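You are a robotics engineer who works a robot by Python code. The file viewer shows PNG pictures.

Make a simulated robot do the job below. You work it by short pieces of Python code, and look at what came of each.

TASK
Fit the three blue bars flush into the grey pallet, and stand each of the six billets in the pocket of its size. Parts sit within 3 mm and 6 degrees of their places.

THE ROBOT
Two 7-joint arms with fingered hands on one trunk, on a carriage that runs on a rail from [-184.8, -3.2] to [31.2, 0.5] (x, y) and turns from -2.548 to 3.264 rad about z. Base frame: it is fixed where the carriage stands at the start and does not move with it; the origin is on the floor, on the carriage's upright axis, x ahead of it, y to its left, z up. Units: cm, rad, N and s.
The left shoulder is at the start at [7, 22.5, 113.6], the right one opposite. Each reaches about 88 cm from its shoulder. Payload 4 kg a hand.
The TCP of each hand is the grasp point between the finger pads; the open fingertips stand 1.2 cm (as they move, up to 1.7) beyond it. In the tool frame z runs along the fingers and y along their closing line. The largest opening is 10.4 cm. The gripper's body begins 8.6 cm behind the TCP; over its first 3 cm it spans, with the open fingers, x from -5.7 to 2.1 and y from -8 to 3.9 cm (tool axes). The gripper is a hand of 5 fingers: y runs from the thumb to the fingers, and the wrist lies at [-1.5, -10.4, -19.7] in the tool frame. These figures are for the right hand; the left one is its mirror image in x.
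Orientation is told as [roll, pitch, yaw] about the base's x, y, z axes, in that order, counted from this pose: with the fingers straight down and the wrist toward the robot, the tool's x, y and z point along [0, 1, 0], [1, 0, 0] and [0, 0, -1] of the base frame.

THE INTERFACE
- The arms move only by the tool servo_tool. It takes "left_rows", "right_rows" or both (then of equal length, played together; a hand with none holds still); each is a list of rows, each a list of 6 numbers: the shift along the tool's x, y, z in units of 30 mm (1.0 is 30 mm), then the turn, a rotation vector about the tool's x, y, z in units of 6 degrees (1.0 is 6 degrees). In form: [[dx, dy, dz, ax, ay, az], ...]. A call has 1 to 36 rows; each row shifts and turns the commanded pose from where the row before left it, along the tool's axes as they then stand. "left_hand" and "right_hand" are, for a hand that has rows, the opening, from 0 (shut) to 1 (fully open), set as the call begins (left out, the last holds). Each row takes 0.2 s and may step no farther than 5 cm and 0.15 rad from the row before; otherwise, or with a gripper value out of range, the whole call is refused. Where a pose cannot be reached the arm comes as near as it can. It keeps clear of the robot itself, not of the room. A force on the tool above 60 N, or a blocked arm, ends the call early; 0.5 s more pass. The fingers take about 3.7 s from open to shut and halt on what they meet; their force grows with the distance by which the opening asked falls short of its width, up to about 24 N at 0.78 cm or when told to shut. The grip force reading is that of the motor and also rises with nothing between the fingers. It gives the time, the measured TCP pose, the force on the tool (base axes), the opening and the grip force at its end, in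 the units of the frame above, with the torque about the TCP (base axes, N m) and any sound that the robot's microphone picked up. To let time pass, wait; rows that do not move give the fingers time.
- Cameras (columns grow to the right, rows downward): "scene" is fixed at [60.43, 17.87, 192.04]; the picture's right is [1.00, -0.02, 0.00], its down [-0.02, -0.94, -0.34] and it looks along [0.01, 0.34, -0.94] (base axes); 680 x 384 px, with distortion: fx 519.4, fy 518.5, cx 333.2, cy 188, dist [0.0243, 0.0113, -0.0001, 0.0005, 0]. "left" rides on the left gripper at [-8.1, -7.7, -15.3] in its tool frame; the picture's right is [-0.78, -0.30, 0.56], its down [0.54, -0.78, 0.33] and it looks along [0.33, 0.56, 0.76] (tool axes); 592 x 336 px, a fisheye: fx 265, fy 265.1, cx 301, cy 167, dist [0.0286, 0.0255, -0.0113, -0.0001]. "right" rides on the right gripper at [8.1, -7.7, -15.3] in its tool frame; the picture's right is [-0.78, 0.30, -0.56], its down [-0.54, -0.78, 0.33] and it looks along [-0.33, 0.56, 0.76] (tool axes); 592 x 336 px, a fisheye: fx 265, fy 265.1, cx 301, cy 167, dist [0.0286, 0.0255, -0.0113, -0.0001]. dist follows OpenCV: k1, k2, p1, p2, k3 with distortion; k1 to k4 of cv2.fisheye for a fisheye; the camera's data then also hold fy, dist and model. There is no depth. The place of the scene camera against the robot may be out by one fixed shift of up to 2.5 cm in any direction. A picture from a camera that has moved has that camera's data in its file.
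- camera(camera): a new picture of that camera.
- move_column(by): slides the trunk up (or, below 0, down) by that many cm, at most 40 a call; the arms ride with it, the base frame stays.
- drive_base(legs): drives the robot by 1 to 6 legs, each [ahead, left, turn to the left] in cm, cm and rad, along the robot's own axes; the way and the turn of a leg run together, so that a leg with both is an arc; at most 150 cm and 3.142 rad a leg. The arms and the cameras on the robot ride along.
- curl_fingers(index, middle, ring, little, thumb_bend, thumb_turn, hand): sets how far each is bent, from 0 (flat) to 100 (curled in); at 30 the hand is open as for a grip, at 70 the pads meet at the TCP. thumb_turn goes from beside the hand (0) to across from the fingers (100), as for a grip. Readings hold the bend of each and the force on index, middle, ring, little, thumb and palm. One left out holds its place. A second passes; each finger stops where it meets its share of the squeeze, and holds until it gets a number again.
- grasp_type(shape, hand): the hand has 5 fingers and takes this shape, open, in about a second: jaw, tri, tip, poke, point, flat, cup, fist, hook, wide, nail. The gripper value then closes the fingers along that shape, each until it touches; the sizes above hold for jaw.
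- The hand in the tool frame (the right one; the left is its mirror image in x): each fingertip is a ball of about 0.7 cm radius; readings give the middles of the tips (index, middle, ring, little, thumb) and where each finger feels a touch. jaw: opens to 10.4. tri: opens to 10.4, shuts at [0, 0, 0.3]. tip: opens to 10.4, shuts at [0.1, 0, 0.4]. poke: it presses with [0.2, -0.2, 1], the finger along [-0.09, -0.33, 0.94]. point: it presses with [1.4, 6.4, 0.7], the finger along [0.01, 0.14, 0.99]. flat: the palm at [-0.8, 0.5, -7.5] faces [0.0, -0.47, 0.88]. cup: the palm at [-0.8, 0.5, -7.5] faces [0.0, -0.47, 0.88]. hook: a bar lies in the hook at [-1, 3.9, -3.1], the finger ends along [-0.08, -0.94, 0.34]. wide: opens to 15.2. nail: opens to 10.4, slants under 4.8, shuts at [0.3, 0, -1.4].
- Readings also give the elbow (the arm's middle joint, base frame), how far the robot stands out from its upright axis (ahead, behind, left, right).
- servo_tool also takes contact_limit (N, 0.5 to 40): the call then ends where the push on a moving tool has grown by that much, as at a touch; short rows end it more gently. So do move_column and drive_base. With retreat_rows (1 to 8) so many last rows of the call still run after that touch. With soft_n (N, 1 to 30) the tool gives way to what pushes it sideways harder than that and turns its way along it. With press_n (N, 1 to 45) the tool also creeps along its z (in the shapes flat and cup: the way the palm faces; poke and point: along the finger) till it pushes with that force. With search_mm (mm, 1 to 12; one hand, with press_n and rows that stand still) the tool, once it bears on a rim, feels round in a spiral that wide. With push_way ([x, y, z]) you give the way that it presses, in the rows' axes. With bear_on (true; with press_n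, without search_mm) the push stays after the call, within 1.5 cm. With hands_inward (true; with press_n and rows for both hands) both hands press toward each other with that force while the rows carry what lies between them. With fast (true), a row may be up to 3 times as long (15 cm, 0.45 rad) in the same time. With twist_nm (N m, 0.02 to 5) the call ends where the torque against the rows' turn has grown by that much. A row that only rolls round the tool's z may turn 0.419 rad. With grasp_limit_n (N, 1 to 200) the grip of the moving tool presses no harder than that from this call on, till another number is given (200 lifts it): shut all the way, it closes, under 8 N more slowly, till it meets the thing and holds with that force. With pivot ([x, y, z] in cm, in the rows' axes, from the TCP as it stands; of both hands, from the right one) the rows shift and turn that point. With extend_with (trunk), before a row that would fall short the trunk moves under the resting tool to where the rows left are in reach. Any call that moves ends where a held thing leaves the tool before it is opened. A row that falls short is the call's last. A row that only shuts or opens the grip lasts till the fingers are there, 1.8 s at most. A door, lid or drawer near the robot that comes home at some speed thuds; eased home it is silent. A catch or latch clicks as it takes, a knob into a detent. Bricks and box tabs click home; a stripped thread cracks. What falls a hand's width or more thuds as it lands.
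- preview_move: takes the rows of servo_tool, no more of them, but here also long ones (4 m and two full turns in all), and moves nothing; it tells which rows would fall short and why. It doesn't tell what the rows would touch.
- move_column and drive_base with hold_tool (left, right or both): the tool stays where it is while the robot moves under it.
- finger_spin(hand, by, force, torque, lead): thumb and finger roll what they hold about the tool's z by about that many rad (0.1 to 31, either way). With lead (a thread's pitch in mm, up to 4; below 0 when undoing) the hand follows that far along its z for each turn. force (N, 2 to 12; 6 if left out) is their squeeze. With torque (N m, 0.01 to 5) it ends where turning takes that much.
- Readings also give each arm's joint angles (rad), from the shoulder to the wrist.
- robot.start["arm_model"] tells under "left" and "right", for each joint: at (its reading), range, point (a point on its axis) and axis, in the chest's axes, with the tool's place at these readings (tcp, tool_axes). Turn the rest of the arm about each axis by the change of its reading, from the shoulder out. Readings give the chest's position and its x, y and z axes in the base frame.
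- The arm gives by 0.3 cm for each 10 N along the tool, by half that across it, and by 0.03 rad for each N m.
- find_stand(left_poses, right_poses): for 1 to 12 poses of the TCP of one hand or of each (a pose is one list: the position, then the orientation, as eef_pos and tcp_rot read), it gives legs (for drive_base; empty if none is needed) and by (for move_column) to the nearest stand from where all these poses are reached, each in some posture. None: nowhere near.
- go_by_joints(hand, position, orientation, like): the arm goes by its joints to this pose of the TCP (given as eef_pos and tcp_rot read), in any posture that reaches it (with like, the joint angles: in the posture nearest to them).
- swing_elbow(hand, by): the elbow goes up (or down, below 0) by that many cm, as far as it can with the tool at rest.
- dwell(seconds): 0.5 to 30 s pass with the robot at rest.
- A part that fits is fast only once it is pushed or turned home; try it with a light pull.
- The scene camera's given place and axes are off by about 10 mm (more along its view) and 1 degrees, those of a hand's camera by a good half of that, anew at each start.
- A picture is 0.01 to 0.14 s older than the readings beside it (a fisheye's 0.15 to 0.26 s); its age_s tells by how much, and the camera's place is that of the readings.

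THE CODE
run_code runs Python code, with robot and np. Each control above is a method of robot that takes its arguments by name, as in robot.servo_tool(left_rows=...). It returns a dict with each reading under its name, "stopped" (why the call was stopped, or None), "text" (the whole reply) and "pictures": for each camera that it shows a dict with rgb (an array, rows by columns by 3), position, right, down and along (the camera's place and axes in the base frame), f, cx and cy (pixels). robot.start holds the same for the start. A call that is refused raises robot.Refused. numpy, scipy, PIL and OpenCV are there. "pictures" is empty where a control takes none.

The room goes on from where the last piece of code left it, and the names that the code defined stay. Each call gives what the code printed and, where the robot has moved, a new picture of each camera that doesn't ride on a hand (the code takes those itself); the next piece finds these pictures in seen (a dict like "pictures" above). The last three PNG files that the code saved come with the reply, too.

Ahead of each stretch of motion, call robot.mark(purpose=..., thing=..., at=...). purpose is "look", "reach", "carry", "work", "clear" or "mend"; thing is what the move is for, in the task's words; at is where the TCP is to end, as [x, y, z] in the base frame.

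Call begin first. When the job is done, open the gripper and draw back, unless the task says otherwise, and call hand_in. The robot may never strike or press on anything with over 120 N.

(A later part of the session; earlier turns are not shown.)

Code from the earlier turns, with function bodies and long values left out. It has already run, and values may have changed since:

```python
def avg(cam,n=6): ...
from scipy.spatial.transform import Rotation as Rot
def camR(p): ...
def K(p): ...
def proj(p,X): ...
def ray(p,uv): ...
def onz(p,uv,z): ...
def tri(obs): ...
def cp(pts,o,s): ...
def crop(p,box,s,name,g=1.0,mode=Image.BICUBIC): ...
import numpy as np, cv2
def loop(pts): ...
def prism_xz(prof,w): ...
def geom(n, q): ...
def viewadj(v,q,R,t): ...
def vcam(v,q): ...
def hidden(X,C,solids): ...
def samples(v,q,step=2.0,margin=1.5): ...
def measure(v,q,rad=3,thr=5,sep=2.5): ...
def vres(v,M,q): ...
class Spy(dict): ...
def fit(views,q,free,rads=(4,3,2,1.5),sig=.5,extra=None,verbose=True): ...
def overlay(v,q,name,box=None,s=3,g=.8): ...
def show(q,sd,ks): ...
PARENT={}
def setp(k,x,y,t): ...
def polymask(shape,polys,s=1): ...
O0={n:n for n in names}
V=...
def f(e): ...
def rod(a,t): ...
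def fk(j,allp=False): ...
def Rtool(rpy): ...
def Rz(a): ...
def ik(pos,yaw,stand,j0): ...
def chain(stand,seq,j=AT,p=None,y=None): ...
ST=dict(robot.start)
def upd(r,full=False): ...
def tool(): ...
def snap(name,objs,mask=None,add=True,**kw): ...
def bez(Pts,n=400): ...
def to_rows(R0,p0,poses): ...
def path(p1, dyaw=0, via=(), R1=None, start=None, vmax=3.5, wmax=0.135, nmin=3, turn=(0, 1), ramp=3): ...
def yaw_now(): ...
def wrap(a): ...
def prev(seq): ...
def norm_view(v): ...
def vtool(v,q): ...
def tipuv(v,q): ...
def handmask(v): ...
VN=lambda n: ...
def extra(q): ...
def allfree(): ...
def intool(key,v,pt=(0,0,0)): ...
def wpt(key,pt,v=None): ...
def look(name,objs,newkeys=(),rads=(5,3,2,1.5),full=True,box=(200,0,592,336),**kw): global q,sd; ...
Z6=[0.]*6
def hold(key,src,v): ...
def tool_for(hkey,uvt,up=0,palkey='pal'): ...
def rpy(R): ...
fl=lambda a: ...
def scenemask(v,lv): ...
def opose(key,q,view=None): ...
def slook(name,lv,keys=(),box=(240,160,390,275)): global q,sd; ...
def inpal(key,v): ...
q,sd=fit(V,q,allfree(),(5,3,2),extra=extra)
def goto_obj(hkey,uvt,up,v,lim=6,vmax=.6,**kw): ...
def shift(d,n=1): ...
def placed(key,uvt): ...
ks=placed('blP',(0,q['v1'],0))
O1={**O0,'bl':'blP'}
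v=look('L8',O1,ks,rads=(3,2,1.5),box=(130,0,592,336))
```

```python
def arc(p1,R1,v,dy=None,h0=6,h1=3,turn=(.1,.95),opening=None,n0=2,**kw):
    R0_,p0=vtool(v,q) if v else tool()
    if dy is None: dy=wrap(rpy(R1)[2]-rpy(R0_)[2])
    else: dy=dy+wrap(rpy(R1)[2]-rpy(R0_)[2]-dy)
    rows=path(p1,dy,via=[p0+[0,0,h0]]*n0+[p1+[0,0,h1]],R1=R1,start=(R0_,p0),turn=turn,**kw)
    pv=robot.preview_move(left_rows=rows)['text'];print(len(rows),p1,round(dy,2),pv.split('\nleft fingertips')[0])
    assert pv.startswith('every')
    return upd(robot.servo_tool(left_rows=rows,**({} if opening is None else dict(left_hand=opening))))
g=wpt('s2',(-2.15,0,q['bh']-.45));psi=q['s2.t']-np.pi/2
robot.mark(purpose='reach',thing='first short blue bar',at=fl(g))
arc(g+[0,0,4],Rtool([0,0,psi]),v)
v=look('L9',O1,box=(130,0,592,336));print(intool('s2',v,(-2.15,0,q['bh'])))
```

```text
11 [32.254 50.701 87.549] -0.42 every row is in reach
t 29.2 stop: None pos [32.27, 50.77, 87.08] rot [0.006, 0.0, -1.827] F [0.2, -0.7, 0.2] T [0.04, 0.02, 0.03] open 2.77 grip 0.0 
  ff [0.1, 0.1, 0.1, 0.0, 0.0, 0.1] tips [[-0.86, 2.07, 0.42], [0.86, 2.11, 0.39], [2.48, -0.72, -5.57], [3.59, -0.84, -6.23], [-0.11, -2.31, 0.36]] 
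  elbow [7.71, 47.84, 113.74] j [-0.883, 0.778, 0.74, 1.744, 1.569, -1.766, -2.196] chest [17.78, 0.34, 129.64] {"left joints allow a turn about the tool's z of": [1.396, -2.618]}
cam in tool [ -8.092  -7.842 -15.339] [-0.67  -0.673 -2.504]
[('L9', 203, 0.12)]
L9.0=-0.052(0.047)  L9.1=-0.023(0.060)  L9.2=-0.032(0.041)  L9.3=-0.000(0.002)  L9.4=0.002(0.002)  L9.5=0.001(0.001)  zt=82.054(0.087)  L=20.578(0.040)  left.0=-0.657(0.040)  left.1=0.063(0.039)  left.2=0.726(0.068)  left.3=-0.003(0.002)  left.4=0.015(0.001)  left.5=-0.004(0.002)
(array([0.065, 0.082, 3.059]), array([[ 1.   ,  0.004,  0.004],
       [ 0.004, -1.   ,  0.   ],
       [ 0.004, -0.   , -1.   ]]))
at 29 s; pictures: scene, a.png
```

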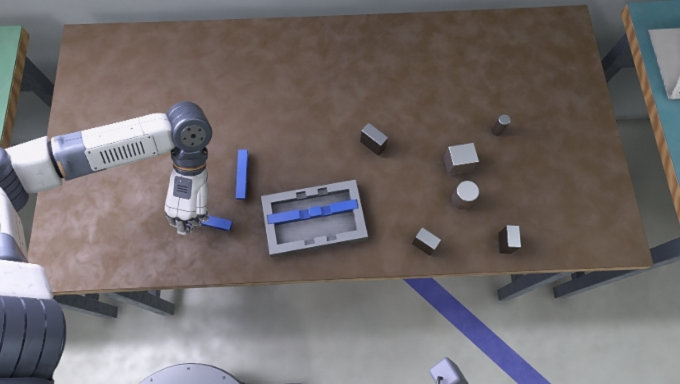

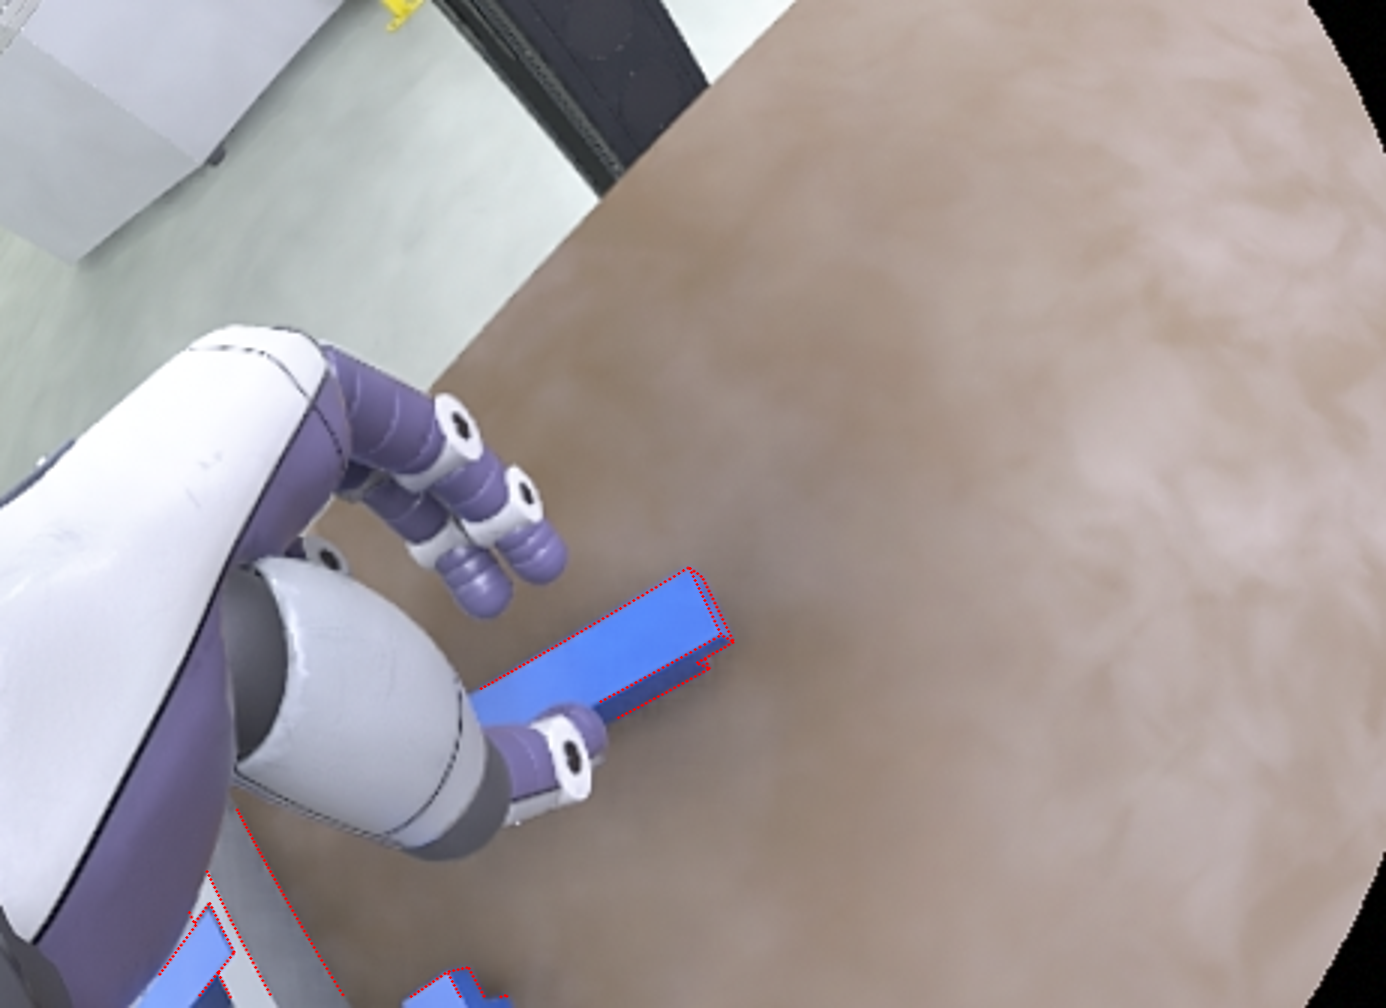

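```python
def descend(g,psi,v,opening=None,lim=8,vmax=1.5):
    R1=Rtool([0,0,psi]);g=g+R1@[0,.1,0];R0_,p0=vtool(v,q)
    rows=path(g,0,via=[np.r_[g[:2],.6*p0[2]+.4*g[2]]]*2,R1=R1,start=(R0_,p0),vmax=vmax,turn=(0,.6),ramp=1)
    return upd(robot.servo_tool(left_rows=rows,contact_limit=lim,**({} if opening is None else dict(left_hand=opening))))
g=wpt('s2',(-2.1,0,q['bh']-.5));psi=q['s2.t']-np.pi/2
r=descend(g,psi,v,.33);assert not r['stopped']
v=look('L10',O1);x,_=intool('s2',v,(-2.1,0,q['bh']));print(x);assert abs(x[1])<.35 and -.8<x[2]<-.15
upd(robot.servo_tool(left_rows=[Z6],left_hand=0,grasp_limit_n=20))
assert min(np.array(ST['left_finger forces'])[[0,1,4]])>4
ks=hold('s2H','s2',v)
R1,p1=tool_for('s2H',(q['u1'],0,np.pi/2),3.1)
robot.mark(purpose='carry',thing='first short blue bar',at=fl(p1-[0,0,3.1]))
arc(p1,R1,v,h0=7,h1=3)
v=look('L11',{**O1,'s2':'s2H'},ks,rads=(7,5,3,2,1.5),box=(130,0,592,336));print(inpal('s2H',v))
s=slook('S11',v,ks);print(inpal('s2H',v),q['u1'])
```

```text
t 31.0 stop: None pos [32.26, 50.55, 83.64] rot [0.002, 0.0, -1.838] F [0.1, 0.0, -1.0] T [0.02, -0.03, 0.04] open 3.29 grip 0.1 
  ff [0.0, 0.0, 0.0, 0.1, 0.1, 0.0] tips [[-0.85, 2.42, 0.5], [0.91, 2.42, 0.41], [2.48, -0.72, -5.57], [3.59, -0.84, -6.23], [0.0, -2.5, 0.31]] 
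  elbow [8.63, 47.54, 112.53] j [-0.829, 0.775, 0.637, 1.674, 1.522, -1.71, -2.244] chest [17.77, 0.33, 129.64] {"left joints allow a turn about the tool's z of": [1.745, -2.443]}
cam in tool [ -7.927  -7.858 -15.296] [-0.675 -0.673 -2.507]
[('L10', 135, 0.11)]
L10.0=-0.069(0.042)  L10.1=-0.069(0.051)  L10.2=0.040(0.042)  L10.3=-0.000(0.003)  L10.4=-0.000(0.002)  L10.5=-0.001(0.002)  zt=82.037(0.082)  L=20.577(0.038)  left.0=-0.657(0.039)  left.1=0.063(0.037)  left.2=0.746(0.064)  left.3=-0.003(0.001)  left.4=0.015(0.001)  left.5=-0.003(0.002)
[-0.024 -0.18  -0.299]
t 32.6 stop: None pos [32.26, 50.54, 83.66] rot [0.002, 0.0, -1.838] F [0.2, 0.1, 0.0] T [0.0, 0.02, 0.02] open 1.22 grip 19.3 
  ff [11.2, 8.6, 0.0, 0.0, 19.7, 0.0] tips [[-0.95, 1.11, 0.33], [0.9, 1.22, 0.32], [2.55, -0.68, -6.08], [3.62, -0.79, -6.66], [0.06, -1.71, 0.3]] 
  elbow [8.63, 47.54, 112.53] j [-0.829, 0.775, 0.637, 1.674, 1.522, -1.71, -2.244] chest [17.76, 0.3, 129.64] {'left_mean force': [0.01, 0.11, 0.12], 'left_touch': [[-0.9, 0.76, 0.43], [0.87, 0.81, 0.42], None, None, [0.05, -1.29, 0.22]], 'right_mean force': [0.04, 0.32, -0.21], "left joints allow a turn about the tool's z of": [1.745, -2.443]}
18 [56.162 47.599 87.764] 1.99 every row is in reach
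t 36.9 stop: None pos [56.16, 47.73, 87.58] rot [0.006, -0.002, 0.151] F [0.6, -0.5, -1.3] T [-0.01, -0.01, -0.01] open 1.24 grip 20.2 
  ff [11.3, 8.0, 0.0, 0.0, 19.4, 0.0] tips [[-0.95, 1.11, 0.33], [0.9, 1.22, 0.32], [2.52, -0.38, -6.64], [3.69, -0.46, -7.13], [-0.14, -1.8, 0.36]] 
  elbow [15.2, 38.43, 100.92] j [-0.374, 0.45, 0.539, 1.997, 0.646, -1.18, -0.105] chest [17.76, 0.32, 129.61] {'left_touch': [[-0.88, 0.72, 0.45], [0.82, 0.72, 0.35], None, None, [-0.06, -1.32, 0.29]], "left joints allow a turn about the tool's z of": [3.491, -4.363]}
cam in tool [ -8.045  -7.722 -15.274] [-0.674 -0.67  -2.508]
[('L11', 820, 0.16)]
L11.0=-0.012(0.044)  L11.1=-0.067(0.051)  L11.2=-0.019(0.029)  L11.3=-0.001(0.001)  L11.4=0.003(0.001)  L11.5=0.002(0.001)  s2H.x=2.045(0.044)  s2H.y=0.255(0.055)  s2H.z=-1.512(0.136)  s2H.r=-0.001(0.008)  s2H.p=0.004(0.012)  s2H.t=-0.008(0.008)  zt=82.060(0.078)  L=20.569(0.035)  left.0=-0.656(0.038)  left.1=0.047(0.035)  left.2=0.731(0.062)  left.3=-0.004(0.001)  left.4=0.015(0.001)  left.5=-0.004(0.002)
(array([-1.918,  0.056,  3.008]), array([ 0.001, -0.003,  1.559]))
[('S0', 709, 0.13), ('L0', 700, 0.17), ('R0', 216, 0.12), ('L1', 699, 0.17), ('L2', 700, 0.13), ('L3', 780, 0.13), ('L4', 719, 0.11), ('L5', 1132, 0.13), ('S5', 622, 0.12), ('L6', 1173, 0.12), ('S6', 622, 0.12), ('L7', 1172, 0.11), ('S7', 626, 0.12), ('L8', 1145, 0.12), ('L9', 203, 0.11), ('L10', 135, 0.11), ('L11', 821, 0.15), ('S11', 528, 0.13)]
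s2H.x=2.044(0.041)  s2H.y=0.259(0.051)  s2H.z=-1.502(0.114)  s2H.r=-0.001(0.008)  s2H.p=0.003(0.012)  s2H.t=-0.008(0.008)
(array([-1.922,  0.055,  3.015]), array([ 0.001, -0.003,  1.559])) -1.8248193468941525
at 37 s; pictures: scene, a.png, b.png
```

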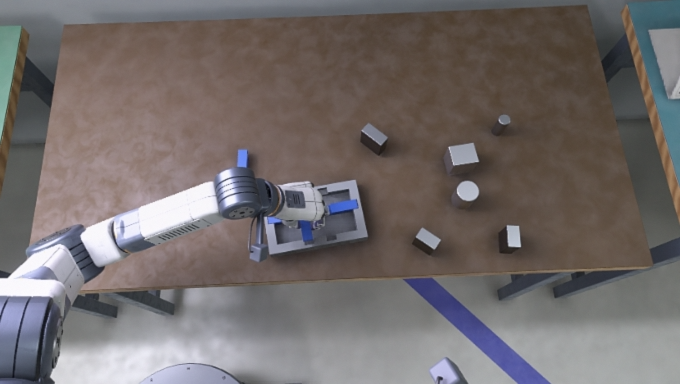

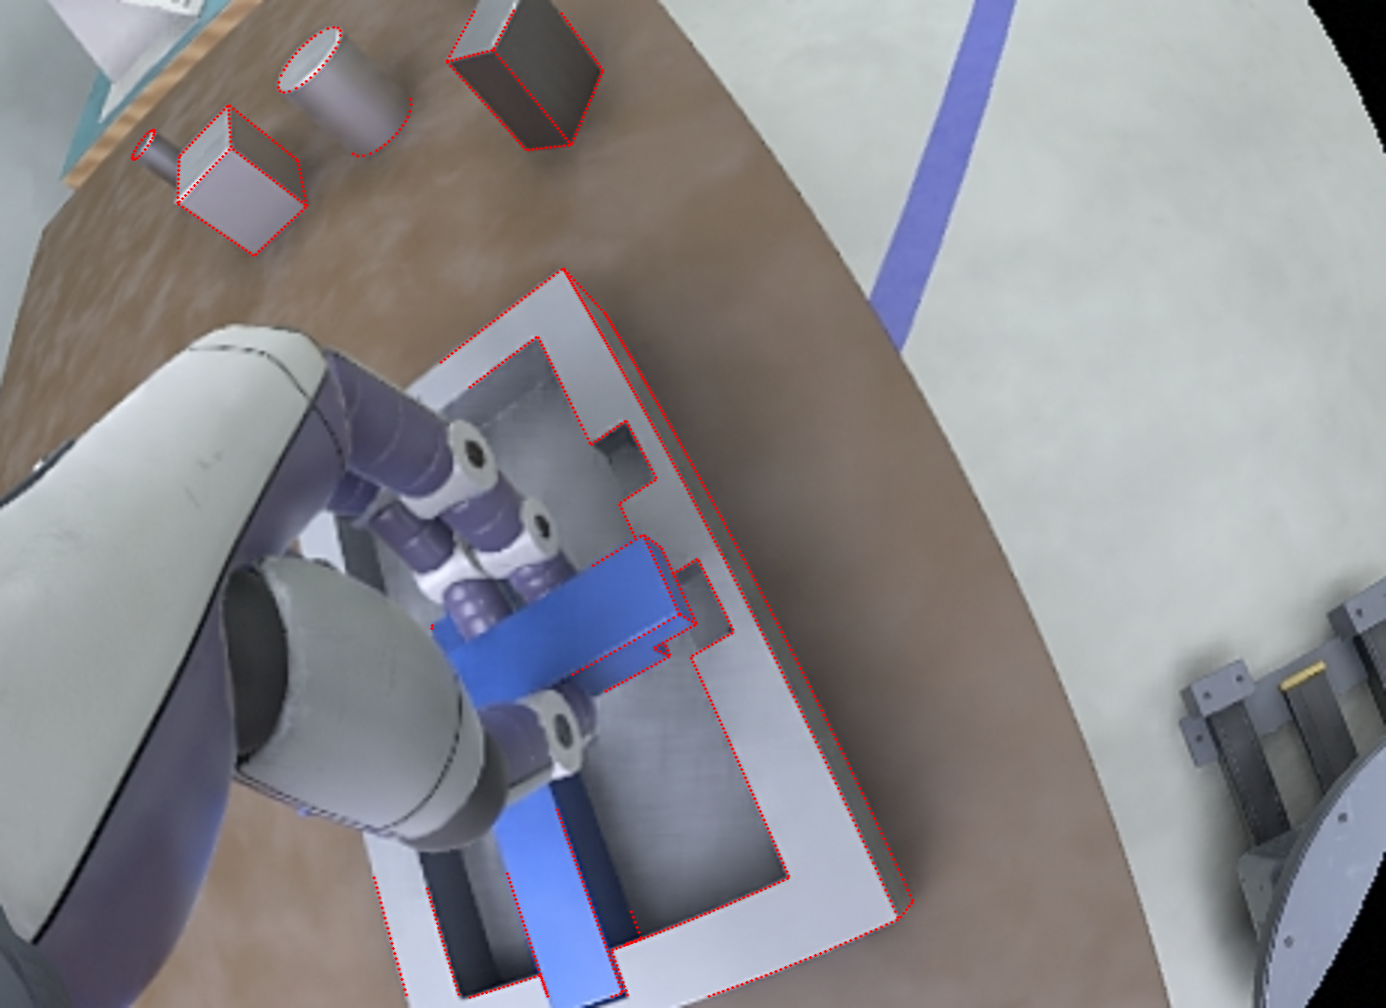

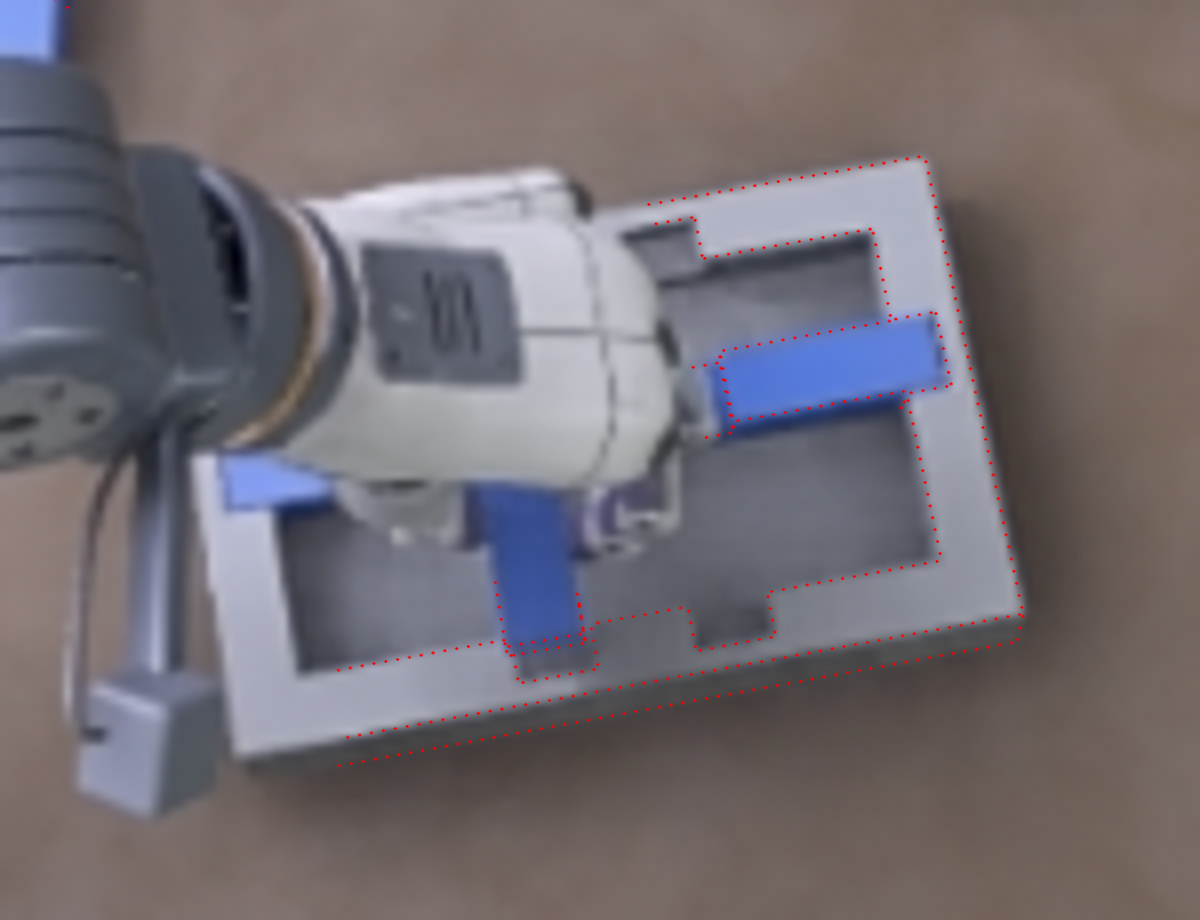

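```python
def unmask(v,pts,o,s_):
    v['mask']=v['mask']&~polymask(v['mask'].shape,[cp(pts,o,s_)])
unmask(s,[(465,495),(590,495),(600,620),(480,620)],(240,160),8)
unmask(v,[(515,600),(600,555),(620,680),(560,672),(490,706),(480,680)],(130,0),3)
unmask(v,[(295,808),(325,816),(325,826),(295,826)],(130,0),3)
q,sd=fit(V,q,allfree(),(2,1.5),extra=extra,verbose=False);show(q,sd,ks+['blP.x','blP.y','blP.z','blP.t']);print(inpal('s2H',v))
overlay(v,q,'a.png',(215,165,385,290),8,.6);crop(v['pic'],(215,165,385,290),8,'b.png',.6)
```

```text
s2H.x=2.046(0.036)  s2H.y=0.278(0.039)  s2H.z=-1.468(0.079)  s2H.r=-0.002(0.007)  s2H.p=-0.000(0.006)  s2H.t=-0.006(0.005)  blP.x=-0.027(0.008)  blP.y=1.050(0.011)  blP.z=-0.013(0.016)  blP.t=-0.000(0.001)
(array([-1.942,  0.057,  3.05 ]), array([ 0.   , -0.007,  1.561]))
at 37 s; pictures: a.png, b.png
```

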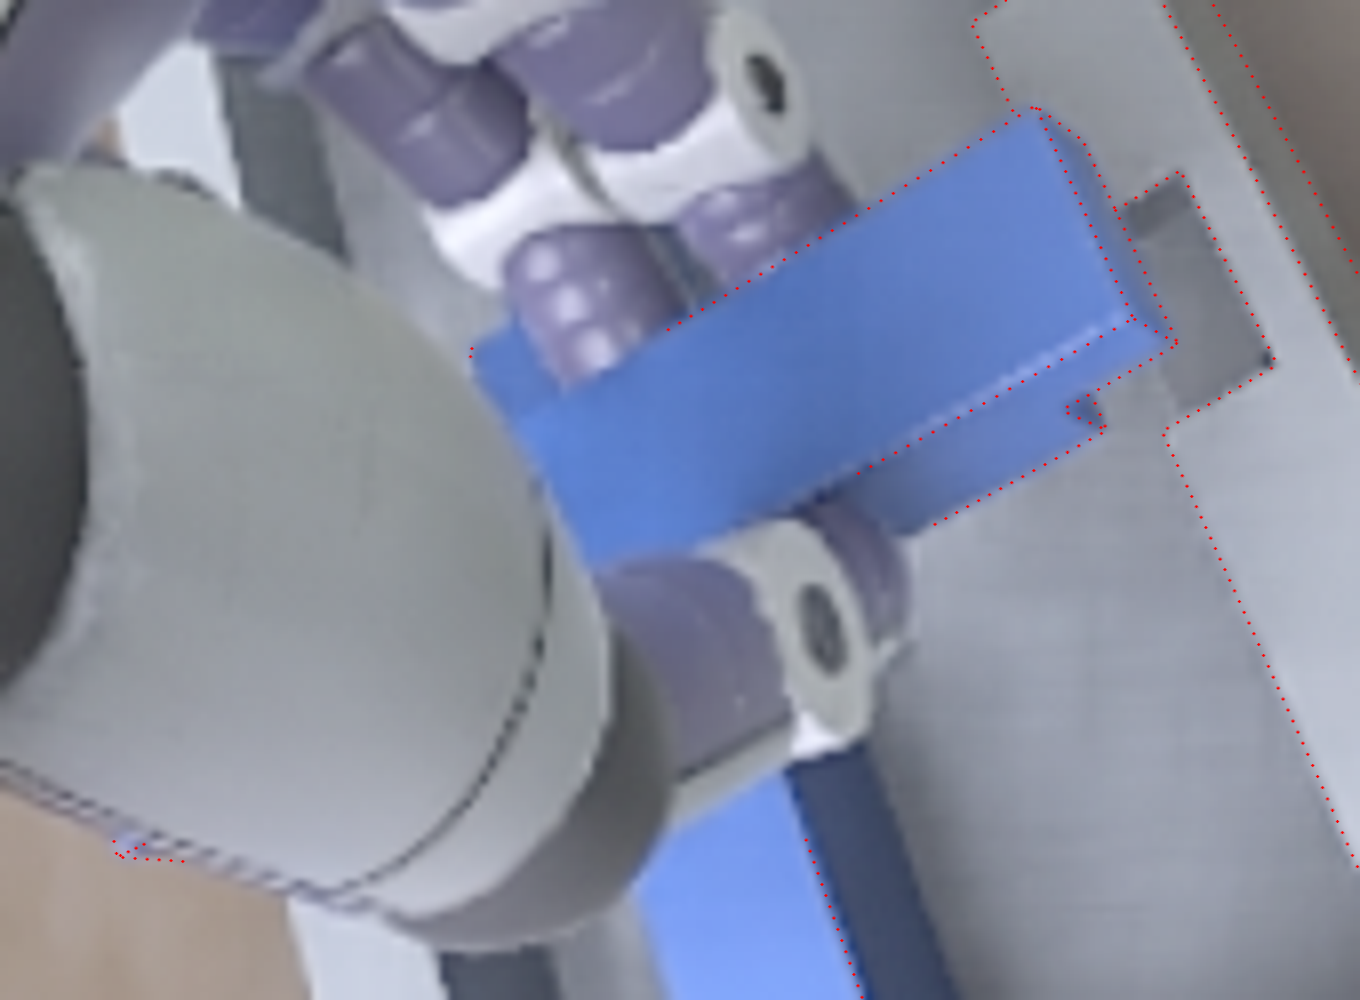

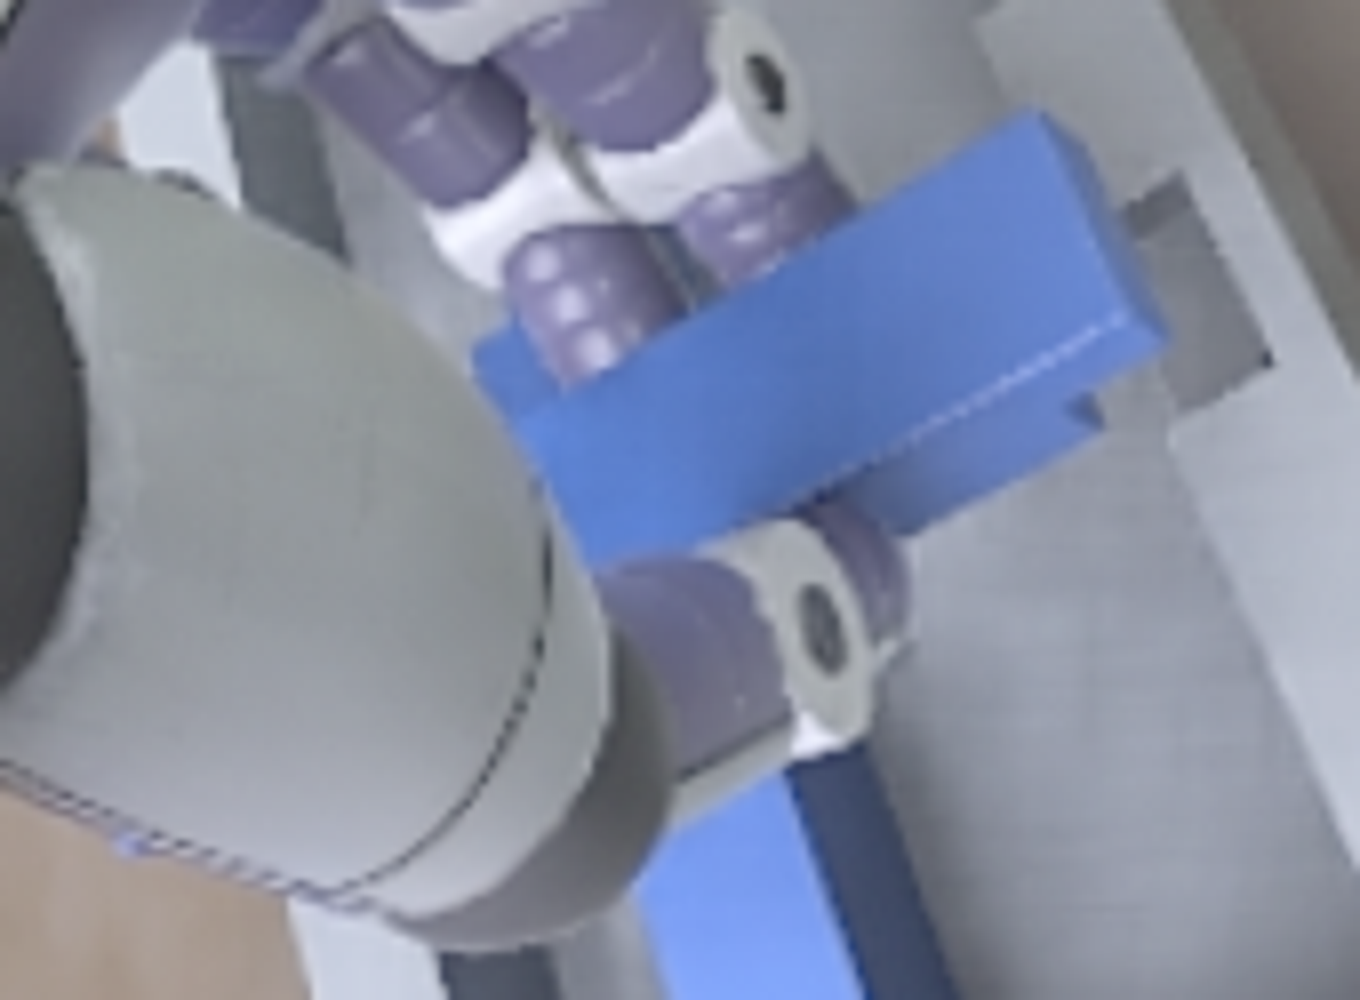

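```python
tgt=(q['u1']-.012,.03,np.pi/2);m11=v['mask'];ms11=s['mask']
r=goto_obj('s2H',tgt,1.35,v)
v=look('L12',{**O1,'s2':'s2H'},[],box=(130,0,592,336),full=False);v['mask']=m11
s=slook('S12',v,ks);print(inpal('s2H',v),tgt)
```

```text
delta [ 0.125  0.005 -1.687] [-0.006 -0.001  0.01 ]
t 38.0 stop: None pos [56.28, 47.64, 85.82] rot [-0.006, 0.001, 0.16] F [0.4, -0.1, -0.9] T [-0.02, -0.01, -0.01] open 1.24 grip 20.0 
  ff [11.2, 8.1, 0.1, 0.0, 19.4, 0.1] tips [[-0.95, 1.11, 0.33], [0.9, 1.22, 0.32], [2.52, -0.38, -6.64], [3.69, -0.46, -7.13], [-0.14, -1.8, 0.36]] 
  elbow [15.3, 38.41, 100.73] j [-0.365, 0.435, 0.52, 1.951, 0.635, -1.14, -0.117] chest [17.77, 0.33, 129.61] {'left_touch': [[-0.88, 0.62, 0.43], [0.88, 0.66, 0.37], None, None, [-0.14, -1.2, 0.29]], "left joints allow a turn about the tool's z of": [3.316, -4.363]}
cam in tool [ -8.021  -7.565 -15.415] [-0.677 -0.671 -2.506]
[('L12', 818, 0.15)]
L12.0=-0.094(0.004)  L12.1=-0.016(0.003)  L12.2=0.032(0.007)  L12.3=0.001(0.001)  L12.4=0.004(0.000)  L12.5=0.002(0.000)  zt=82.061(0.000)  L=20.570(0.000)  left.0=-0.656(0.000)  left.1=0.047(0.000)  left.2=0.732(0.000)  left.3=-0.004(0.000)  left.4=0.015(0.000)  left.5=-0.004(0.000)
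[('S0', 709, 0.13), ('L0', 700, 0.17), ('R0', 216, 0.13), ('L1', 697, 0.17), ('L2', 701, 0.13), ('L3', 780, 0.13), ('L4', 719, 0.11), ('L5', 1132, 0.13), ('S5', 622, 0.13), ('L6', 1173, 0.12), ('S6', 621, 0.13), ('L7', 1160, 0.11), ('S7', 626, 0.12), ('L8', 1140, 0.12), ('L9', 202, 0.12), ('L10', 135, 0.11), ('L11', 836, 0.15), ('S11', 547, 0.13), ('L12', 830, 0.13), ('S12', 523, 0.13)]
s2H.x=2.049(0.033)  s2H.y=0.278(0.035)  s2H.z=-1.483(0.075)  s2H.r=0.000(0.005)  s2H.p=0.000(0.005)  s2H.t=-0.006(0.004)
(array([-1.831,  0.026,  1.396]), array([0.004, 0.003, 1.569])) (np.float64(-1.8370046359665546), 0.03, 1.5707963267948966)
at 38 s; pictures: scene, a.png, b.png
```

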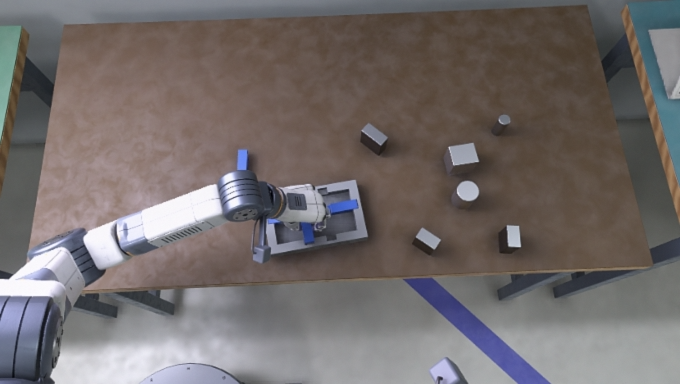

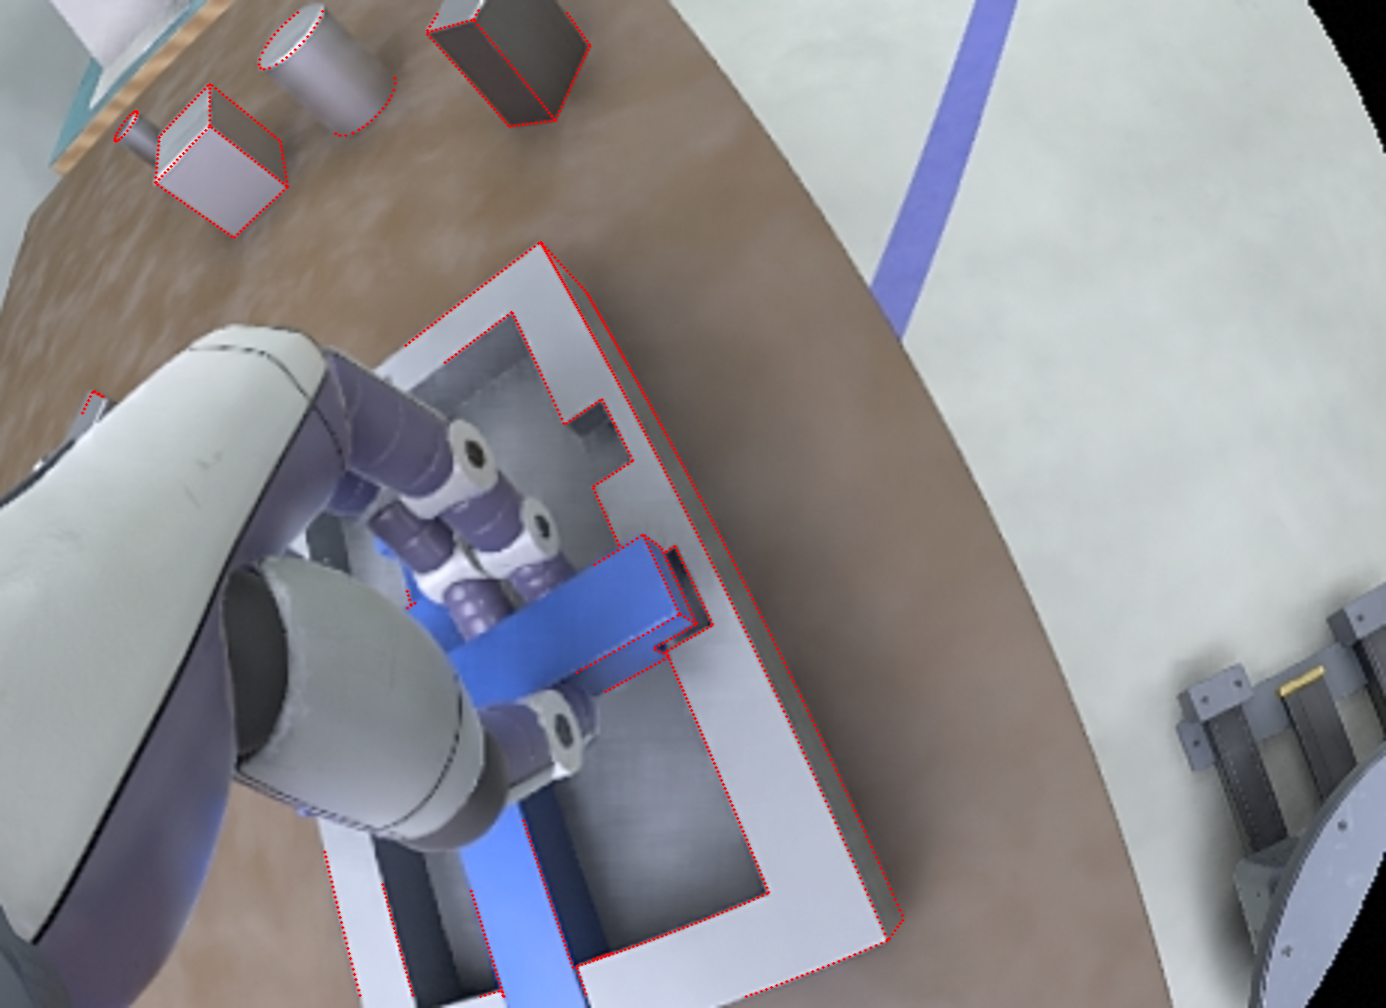

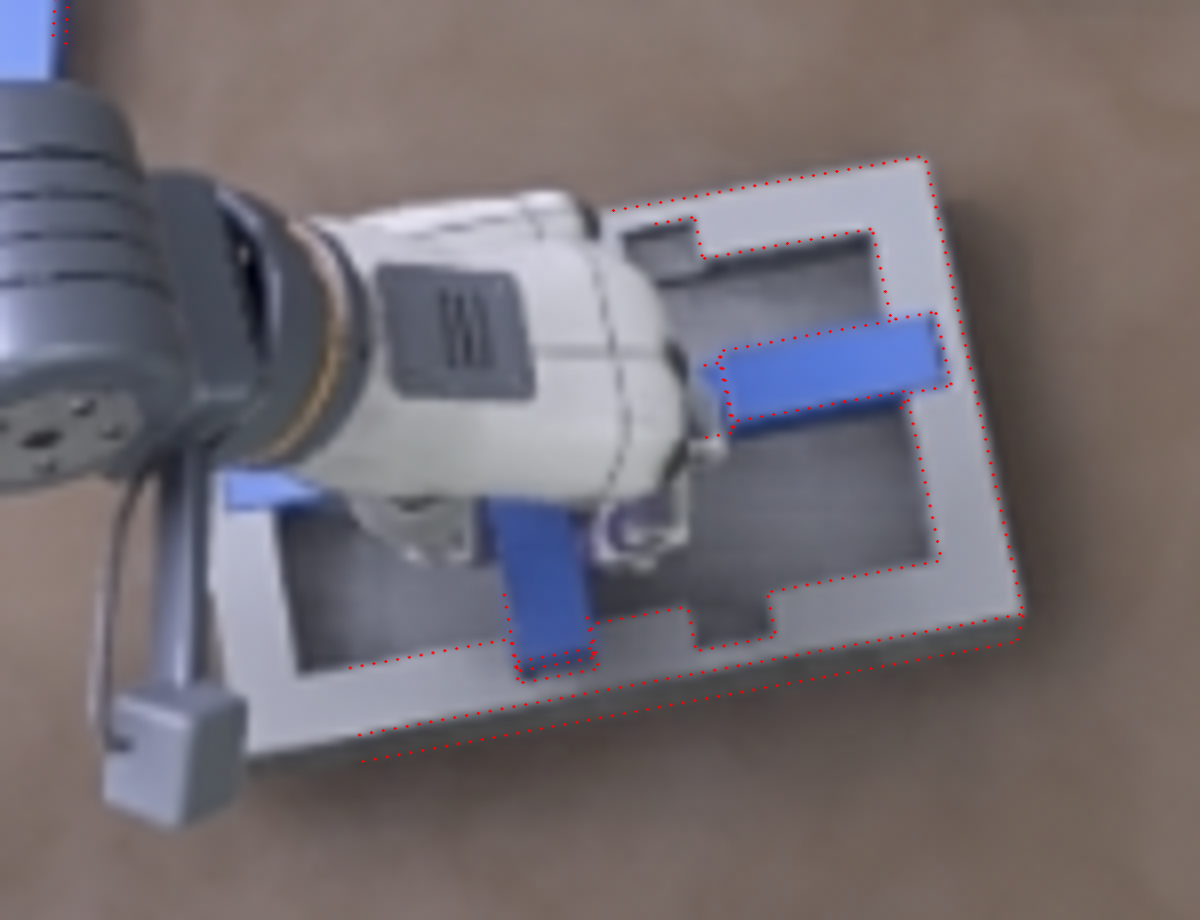

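```python
r=goto_obj('s2H',tgt,-.3,v,lim=5,vmax=.3)
ks=hold('s2H2','s2H',v)
v=look('L13',{**O1,'s2':'s2H2'},ks,box=(130,0,592,336),full=False);v['mask']=m11
s=slook('S13',v,ks);print(inpal('s2H2',v),tgt)
```

```text
delta [-0.009 -0.002 -1.701] [ 0.004 -0.004  0.001]
t 39.9 stop: stopped in row 6 (left hand): the force on the tool changed by as much as was asked; the commanded pose now lies on the row's line, as far along as the tool got pos [56.18, 47.57, 84.59] rot [-0.006, -0.001, 0.16] F [-0.1, -0.5, 1.4] T [-0.04, -0.01, 0.0] open 1.21 grip 20.0 
  ff [11.0, 9.0, 0.1, 0.0, 19.9, 0.1] tips [[-0.66, 1.08, 0.4], [0.86, 1.18, 0.29], [2.52, -0.38, -6.64], [3.69, -0.46, -7.13], [-0.02, -1.82, 0.29]] 
  elbow [15.51, 37.45, 100.56] j [-0.367, 0.422, 0.506, 1.922, 0.628, -1.103, -0.133] chest [17.75, 0.32, 129.6] {'left_touch': [[-0.72, 0.63, 0.42], [0.86, 0.65, 0.27], None, None, [0.0, -1.34, 0.39]], "left joints allow a turn about the tool's z of": [3.316, -4.363], 'stopped in row 6 (left hand)': "the force on the tool changed by as much as was asked; the commanded pose now lies on the row's line, as far along as the tool got"}
cam in tool [ -8.011  -7.462 -15.24 ] [-0.678 -0.669 -2.506]
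[('L13', 810, 0.15)]
L13.0=-0.022(0.004)  L13.1=0.010(0.003)  L13.2=-0.037(0.007)  L13.3=0.001(0.001)  L13.4=0.004(0.000)  L13.5=0.002(0.000)  s2H2.x=1.899(0.122)  s2H2.y=0.313(0.099)  s2H2.z=-1.571(0.283)  s2H2.r=-0.003(0.010)  s2H2.p=0.052(0.049)  s2H2.t=-0.007(0.018)  zt=82.055(0.000)  L=20.577(0.000)  left.0=-0.658(0.000)  left.1=0.040(0.000)  left.2=0.726(0.000)  left.3=-0.005(0.000)  left.4=0.015(0.000)  left.5=-0.004(0.000)
[('S0', 708, 0.13), ('L0', 700, 0.17), ('R0', 216, 0.13), ('L1', 697, 0.17), ('L2', 701, 0.14), ('L3', 780, 0.12), ('L4', 718, 0.11), ('L5', 1132, 0.13), ('S5', 621, 0.13), ('L6', 1173, 0.12), ('S6', 620, 0.13), ('L7', 1156, 0.11), ('S7', 624, 0.13), ('L8', 1136, 0.12), ('L9', 203, 0.12), ('L10', 135, 0.11), ('L11', 844, 0.15), ('S11', 546, 0.13), ('L12', 842, 0.13), ('S12', 522, 0.13), ('L13', 824, 0.13), ('S13', 522, 0.14)]
s2H2.x=2.070(0.091)  s2H2.y=0.304(0.078)  s2H2.z=-1.415(0.165)  s2H2.r=0.000(0.010)  s2H2.p=-0.007(0.035)  s2H2.t=-0.003(0.015)
(array([-1.864,  0.015,  0.082]), array([ 0.003, -0.004,  1.572])) (np.float64(-1.8370046359665546), 0.03, 1.5707963267948966)
at 40 s; pictures: scene, a.png, b.png
```

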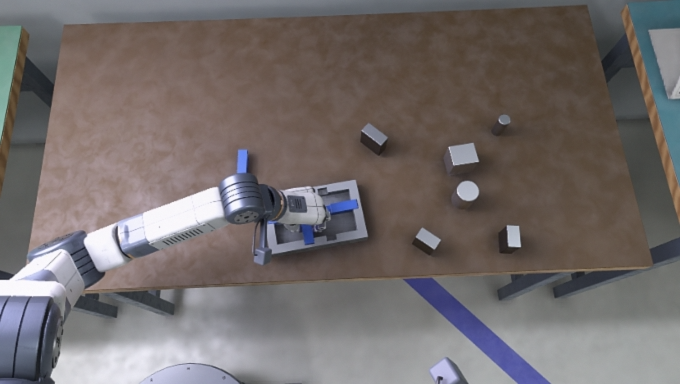

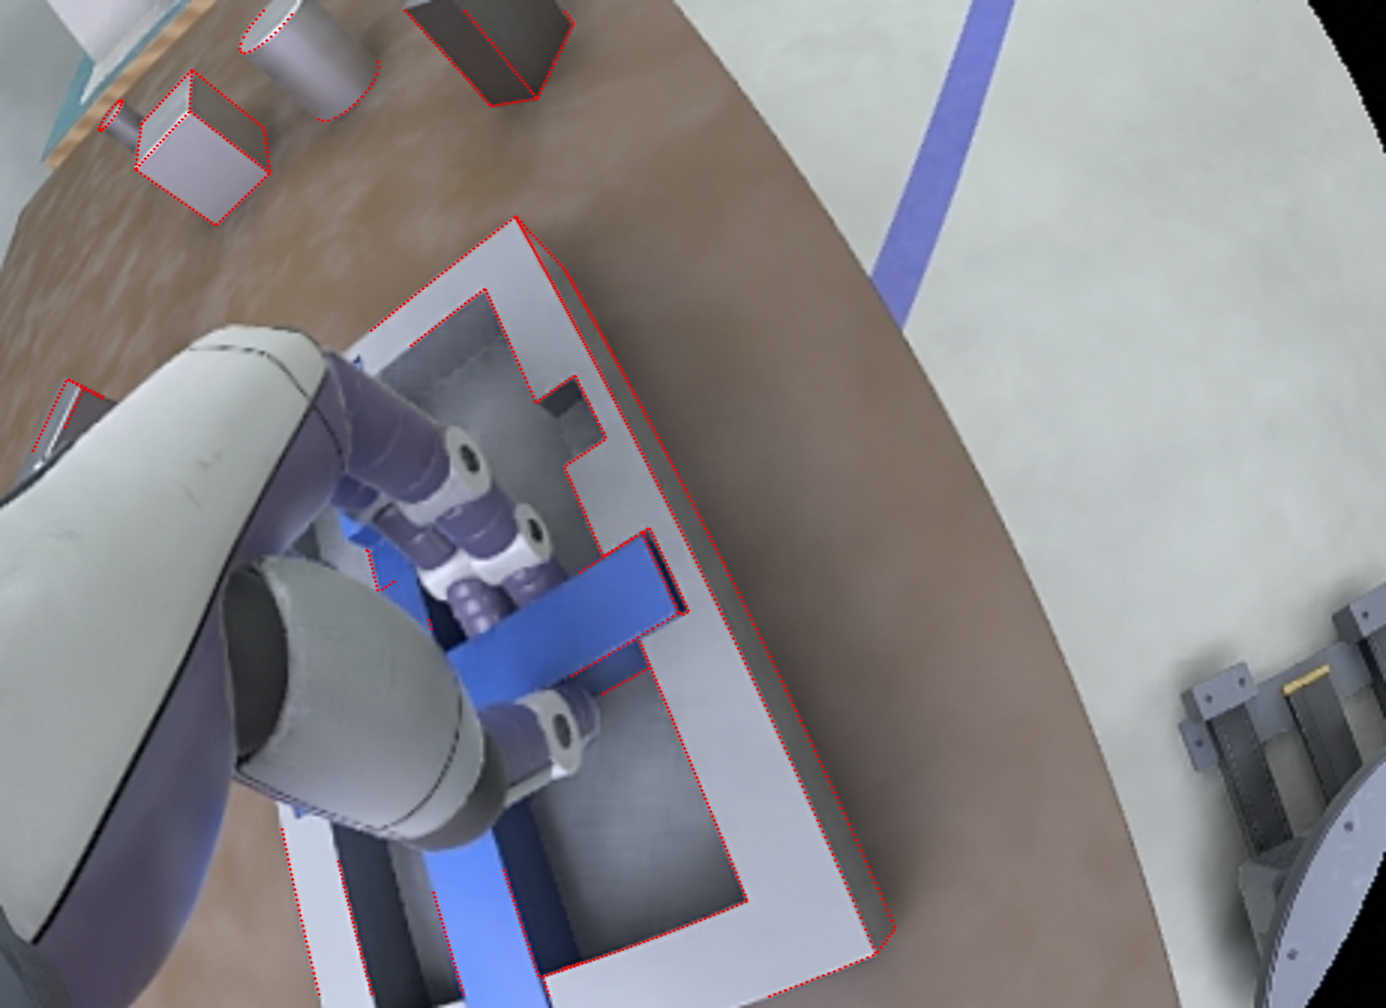

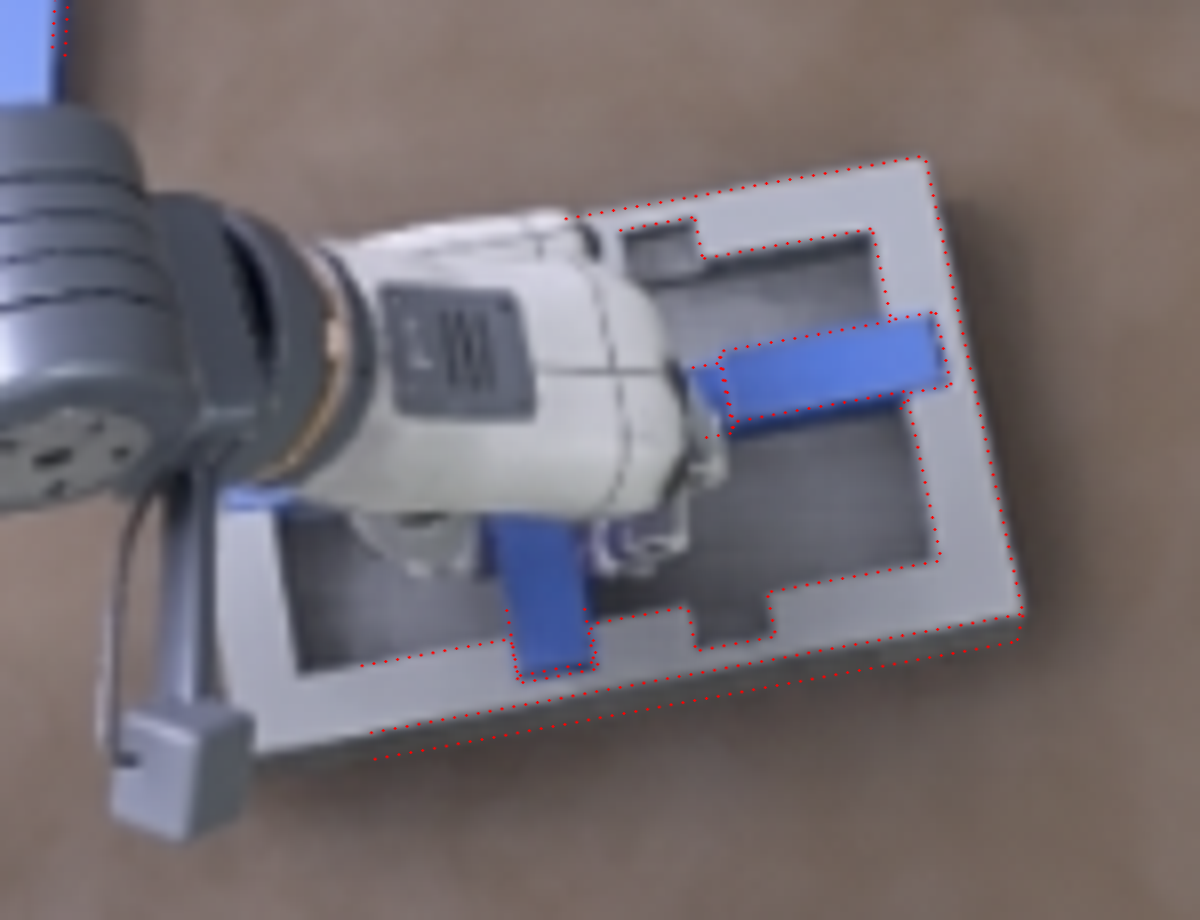

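```python
robot.mark(purpose='clear',thing='first short blue bar',at=fl(tool()[1]+[0,0,4]))
upd(robot.servo_tool(left_rows=[Z6],left_hand=.33))
ks=placed('s2P',tgt);O2={**O1,'s2':'s2P'}
g=wpt('s1',(-2.15,0,q['bh']-.45));psi=q['s1.t']+np.pi/2
robot.mark(purpose='reach',thing='second short blue bar',at=fl(g))
arc(g+[0,0,3.5],Rtool([0,0,psi]),v,h0=5)
v=look('L14',O2,ks,rads=(4,3,2,1.5),box=(130,0,592,336));s=slook('S14',v,ks);print(intool('s1',v,(-2.15,0,q['bh'])))
```

```text
t 41.5 stop: None pos [56.2, 47.57, 84.56] rot [-0.006, -0.001, 0.16] F [0.2, 0.3, -1.0] T [-0.01, -0.01, -0.01] open 3.44 grip 0.0 
  ff [0.0, 0.0, 0.1, 0.1, 0.0, 0.1] tips [[-0.91, 2.54, 0.41], [0.9, 2.45, 0.35], [2.49, -0.74, -5.66], [3.75, -0.94, -6.1], [-0.05, -2.54, 0.3]] 
  elbow [15.51, 37.45, 100.56] j [-0.367, 0.422, 0.504, 1.922, 0.627, -1.103, -0.133] chest [17.76, 0.32, 129.61] {'left_mean force': [0.11, 0.09, 0.6], 'right_mean force': [0.12, -0.05, 0.15], "left joints allow a turn about the tool's z of": [3.316, -4.363]}
9 [41.835 62.609 87.056] -0.18 every row is in reach
t 43.8 stop: None pos [41.79, 62.58, 86.97] rot [-0.001, -0.009, -0.012] F [-0.1, 0.2, 0.3] T [-0.02, 0.02, 0.01] open 3.44 grip 0.0 
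  ff [0.0, 0.0, 0.1, 0.0, 0.0, 0.0] tips [[-0.91, 2.54, 0.41], [0.9, 2.45, 0.35], [2.52, -0.72, -5.47], [3.75, -0.94, -6.1], [-0.05, -2.54, 0.3]] 
  elbow [8.05, 42.05, 107.17] j [-0.674, 0.552, 0.962, 1.646, 1.311, -1.126, -0.833] chest [17.77, 0.33, 129.61] {"left joints allow a turn about the tool's z of": [2.618, -4.887]}
cam in tool [ -8.017  -7.488 -15.22 ] [-0.675 -0.674 -2.504]
[('L14', 995, 0.14)]
L14.0=-0.020(0.030)  L14.1=0.023(0.029)  L14.2=0.037(0.030)  L14.3=-0.004(0.001)  L14.4=0.001(0.001)  L14.5=-0.002(0.001)  s2P.x=-1.951(0.103)  s2P.y=0.116(0.076)  s2P.z=0.112(0.089)  s2P.r=-0.012(0.007)  s2P.p=-0.005(0.019)  s2P.t=1.577(0.021)  zt=82.052(0.073)  L=20.575(0.031)  left.0=-0.668(0.037)  left.1=0.037(0.033)  left.2=0.730(0.060)  left.3=-0.005(0.001)  left.4=0.015(0.001)  left.5=-0.004(0.001)
[('S0', 708, 0.13), ('L0', 700, 0.17), ('R0', 215, 0.14), ('L1', 697, 0.17), ('L2', 701, 0.13), ('L3', 780, 0.13), ('L4', 720, 0.11), ('L5', 1132, 0.13), ('S5', 621, 0.13), ('L6', 1174, 0.12), ('S6', 620, 0.13), ('L7', 1154, 0.12), ('S7', 628, 0.13), ('L8', 1146, 0.12), ('L9', 202, 0.12), ('L10', 135, 0.11), ('L11', 836, 0.15), ('S11', 546, 0.13), ('L12', 842, 0.14), ('S12', 522, 0.13), ('L13', 822, 0.14), ('S13', 526, 0.14), ('L14', 1003, 0.14), ('S14', 745, 0.15)]
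s2P.x=-1.857(0.018)  s2P.y=0.086(0.041)  s2P.z=0.026(0.016)  s2P.r=-0.011(0.007)  s2P.p=0.000(0.005)  s2P.t=1.572(0.005)
(array([-0.028, -0.09 ,  2.976]), array([[-1.   , -0.002, -0.004],
       [-0.002,  1.   ,  0.009],
       [ 0.004,  0.009, -1.   ]]))
at 44 s; pictures: scene, a.png, b.png
```

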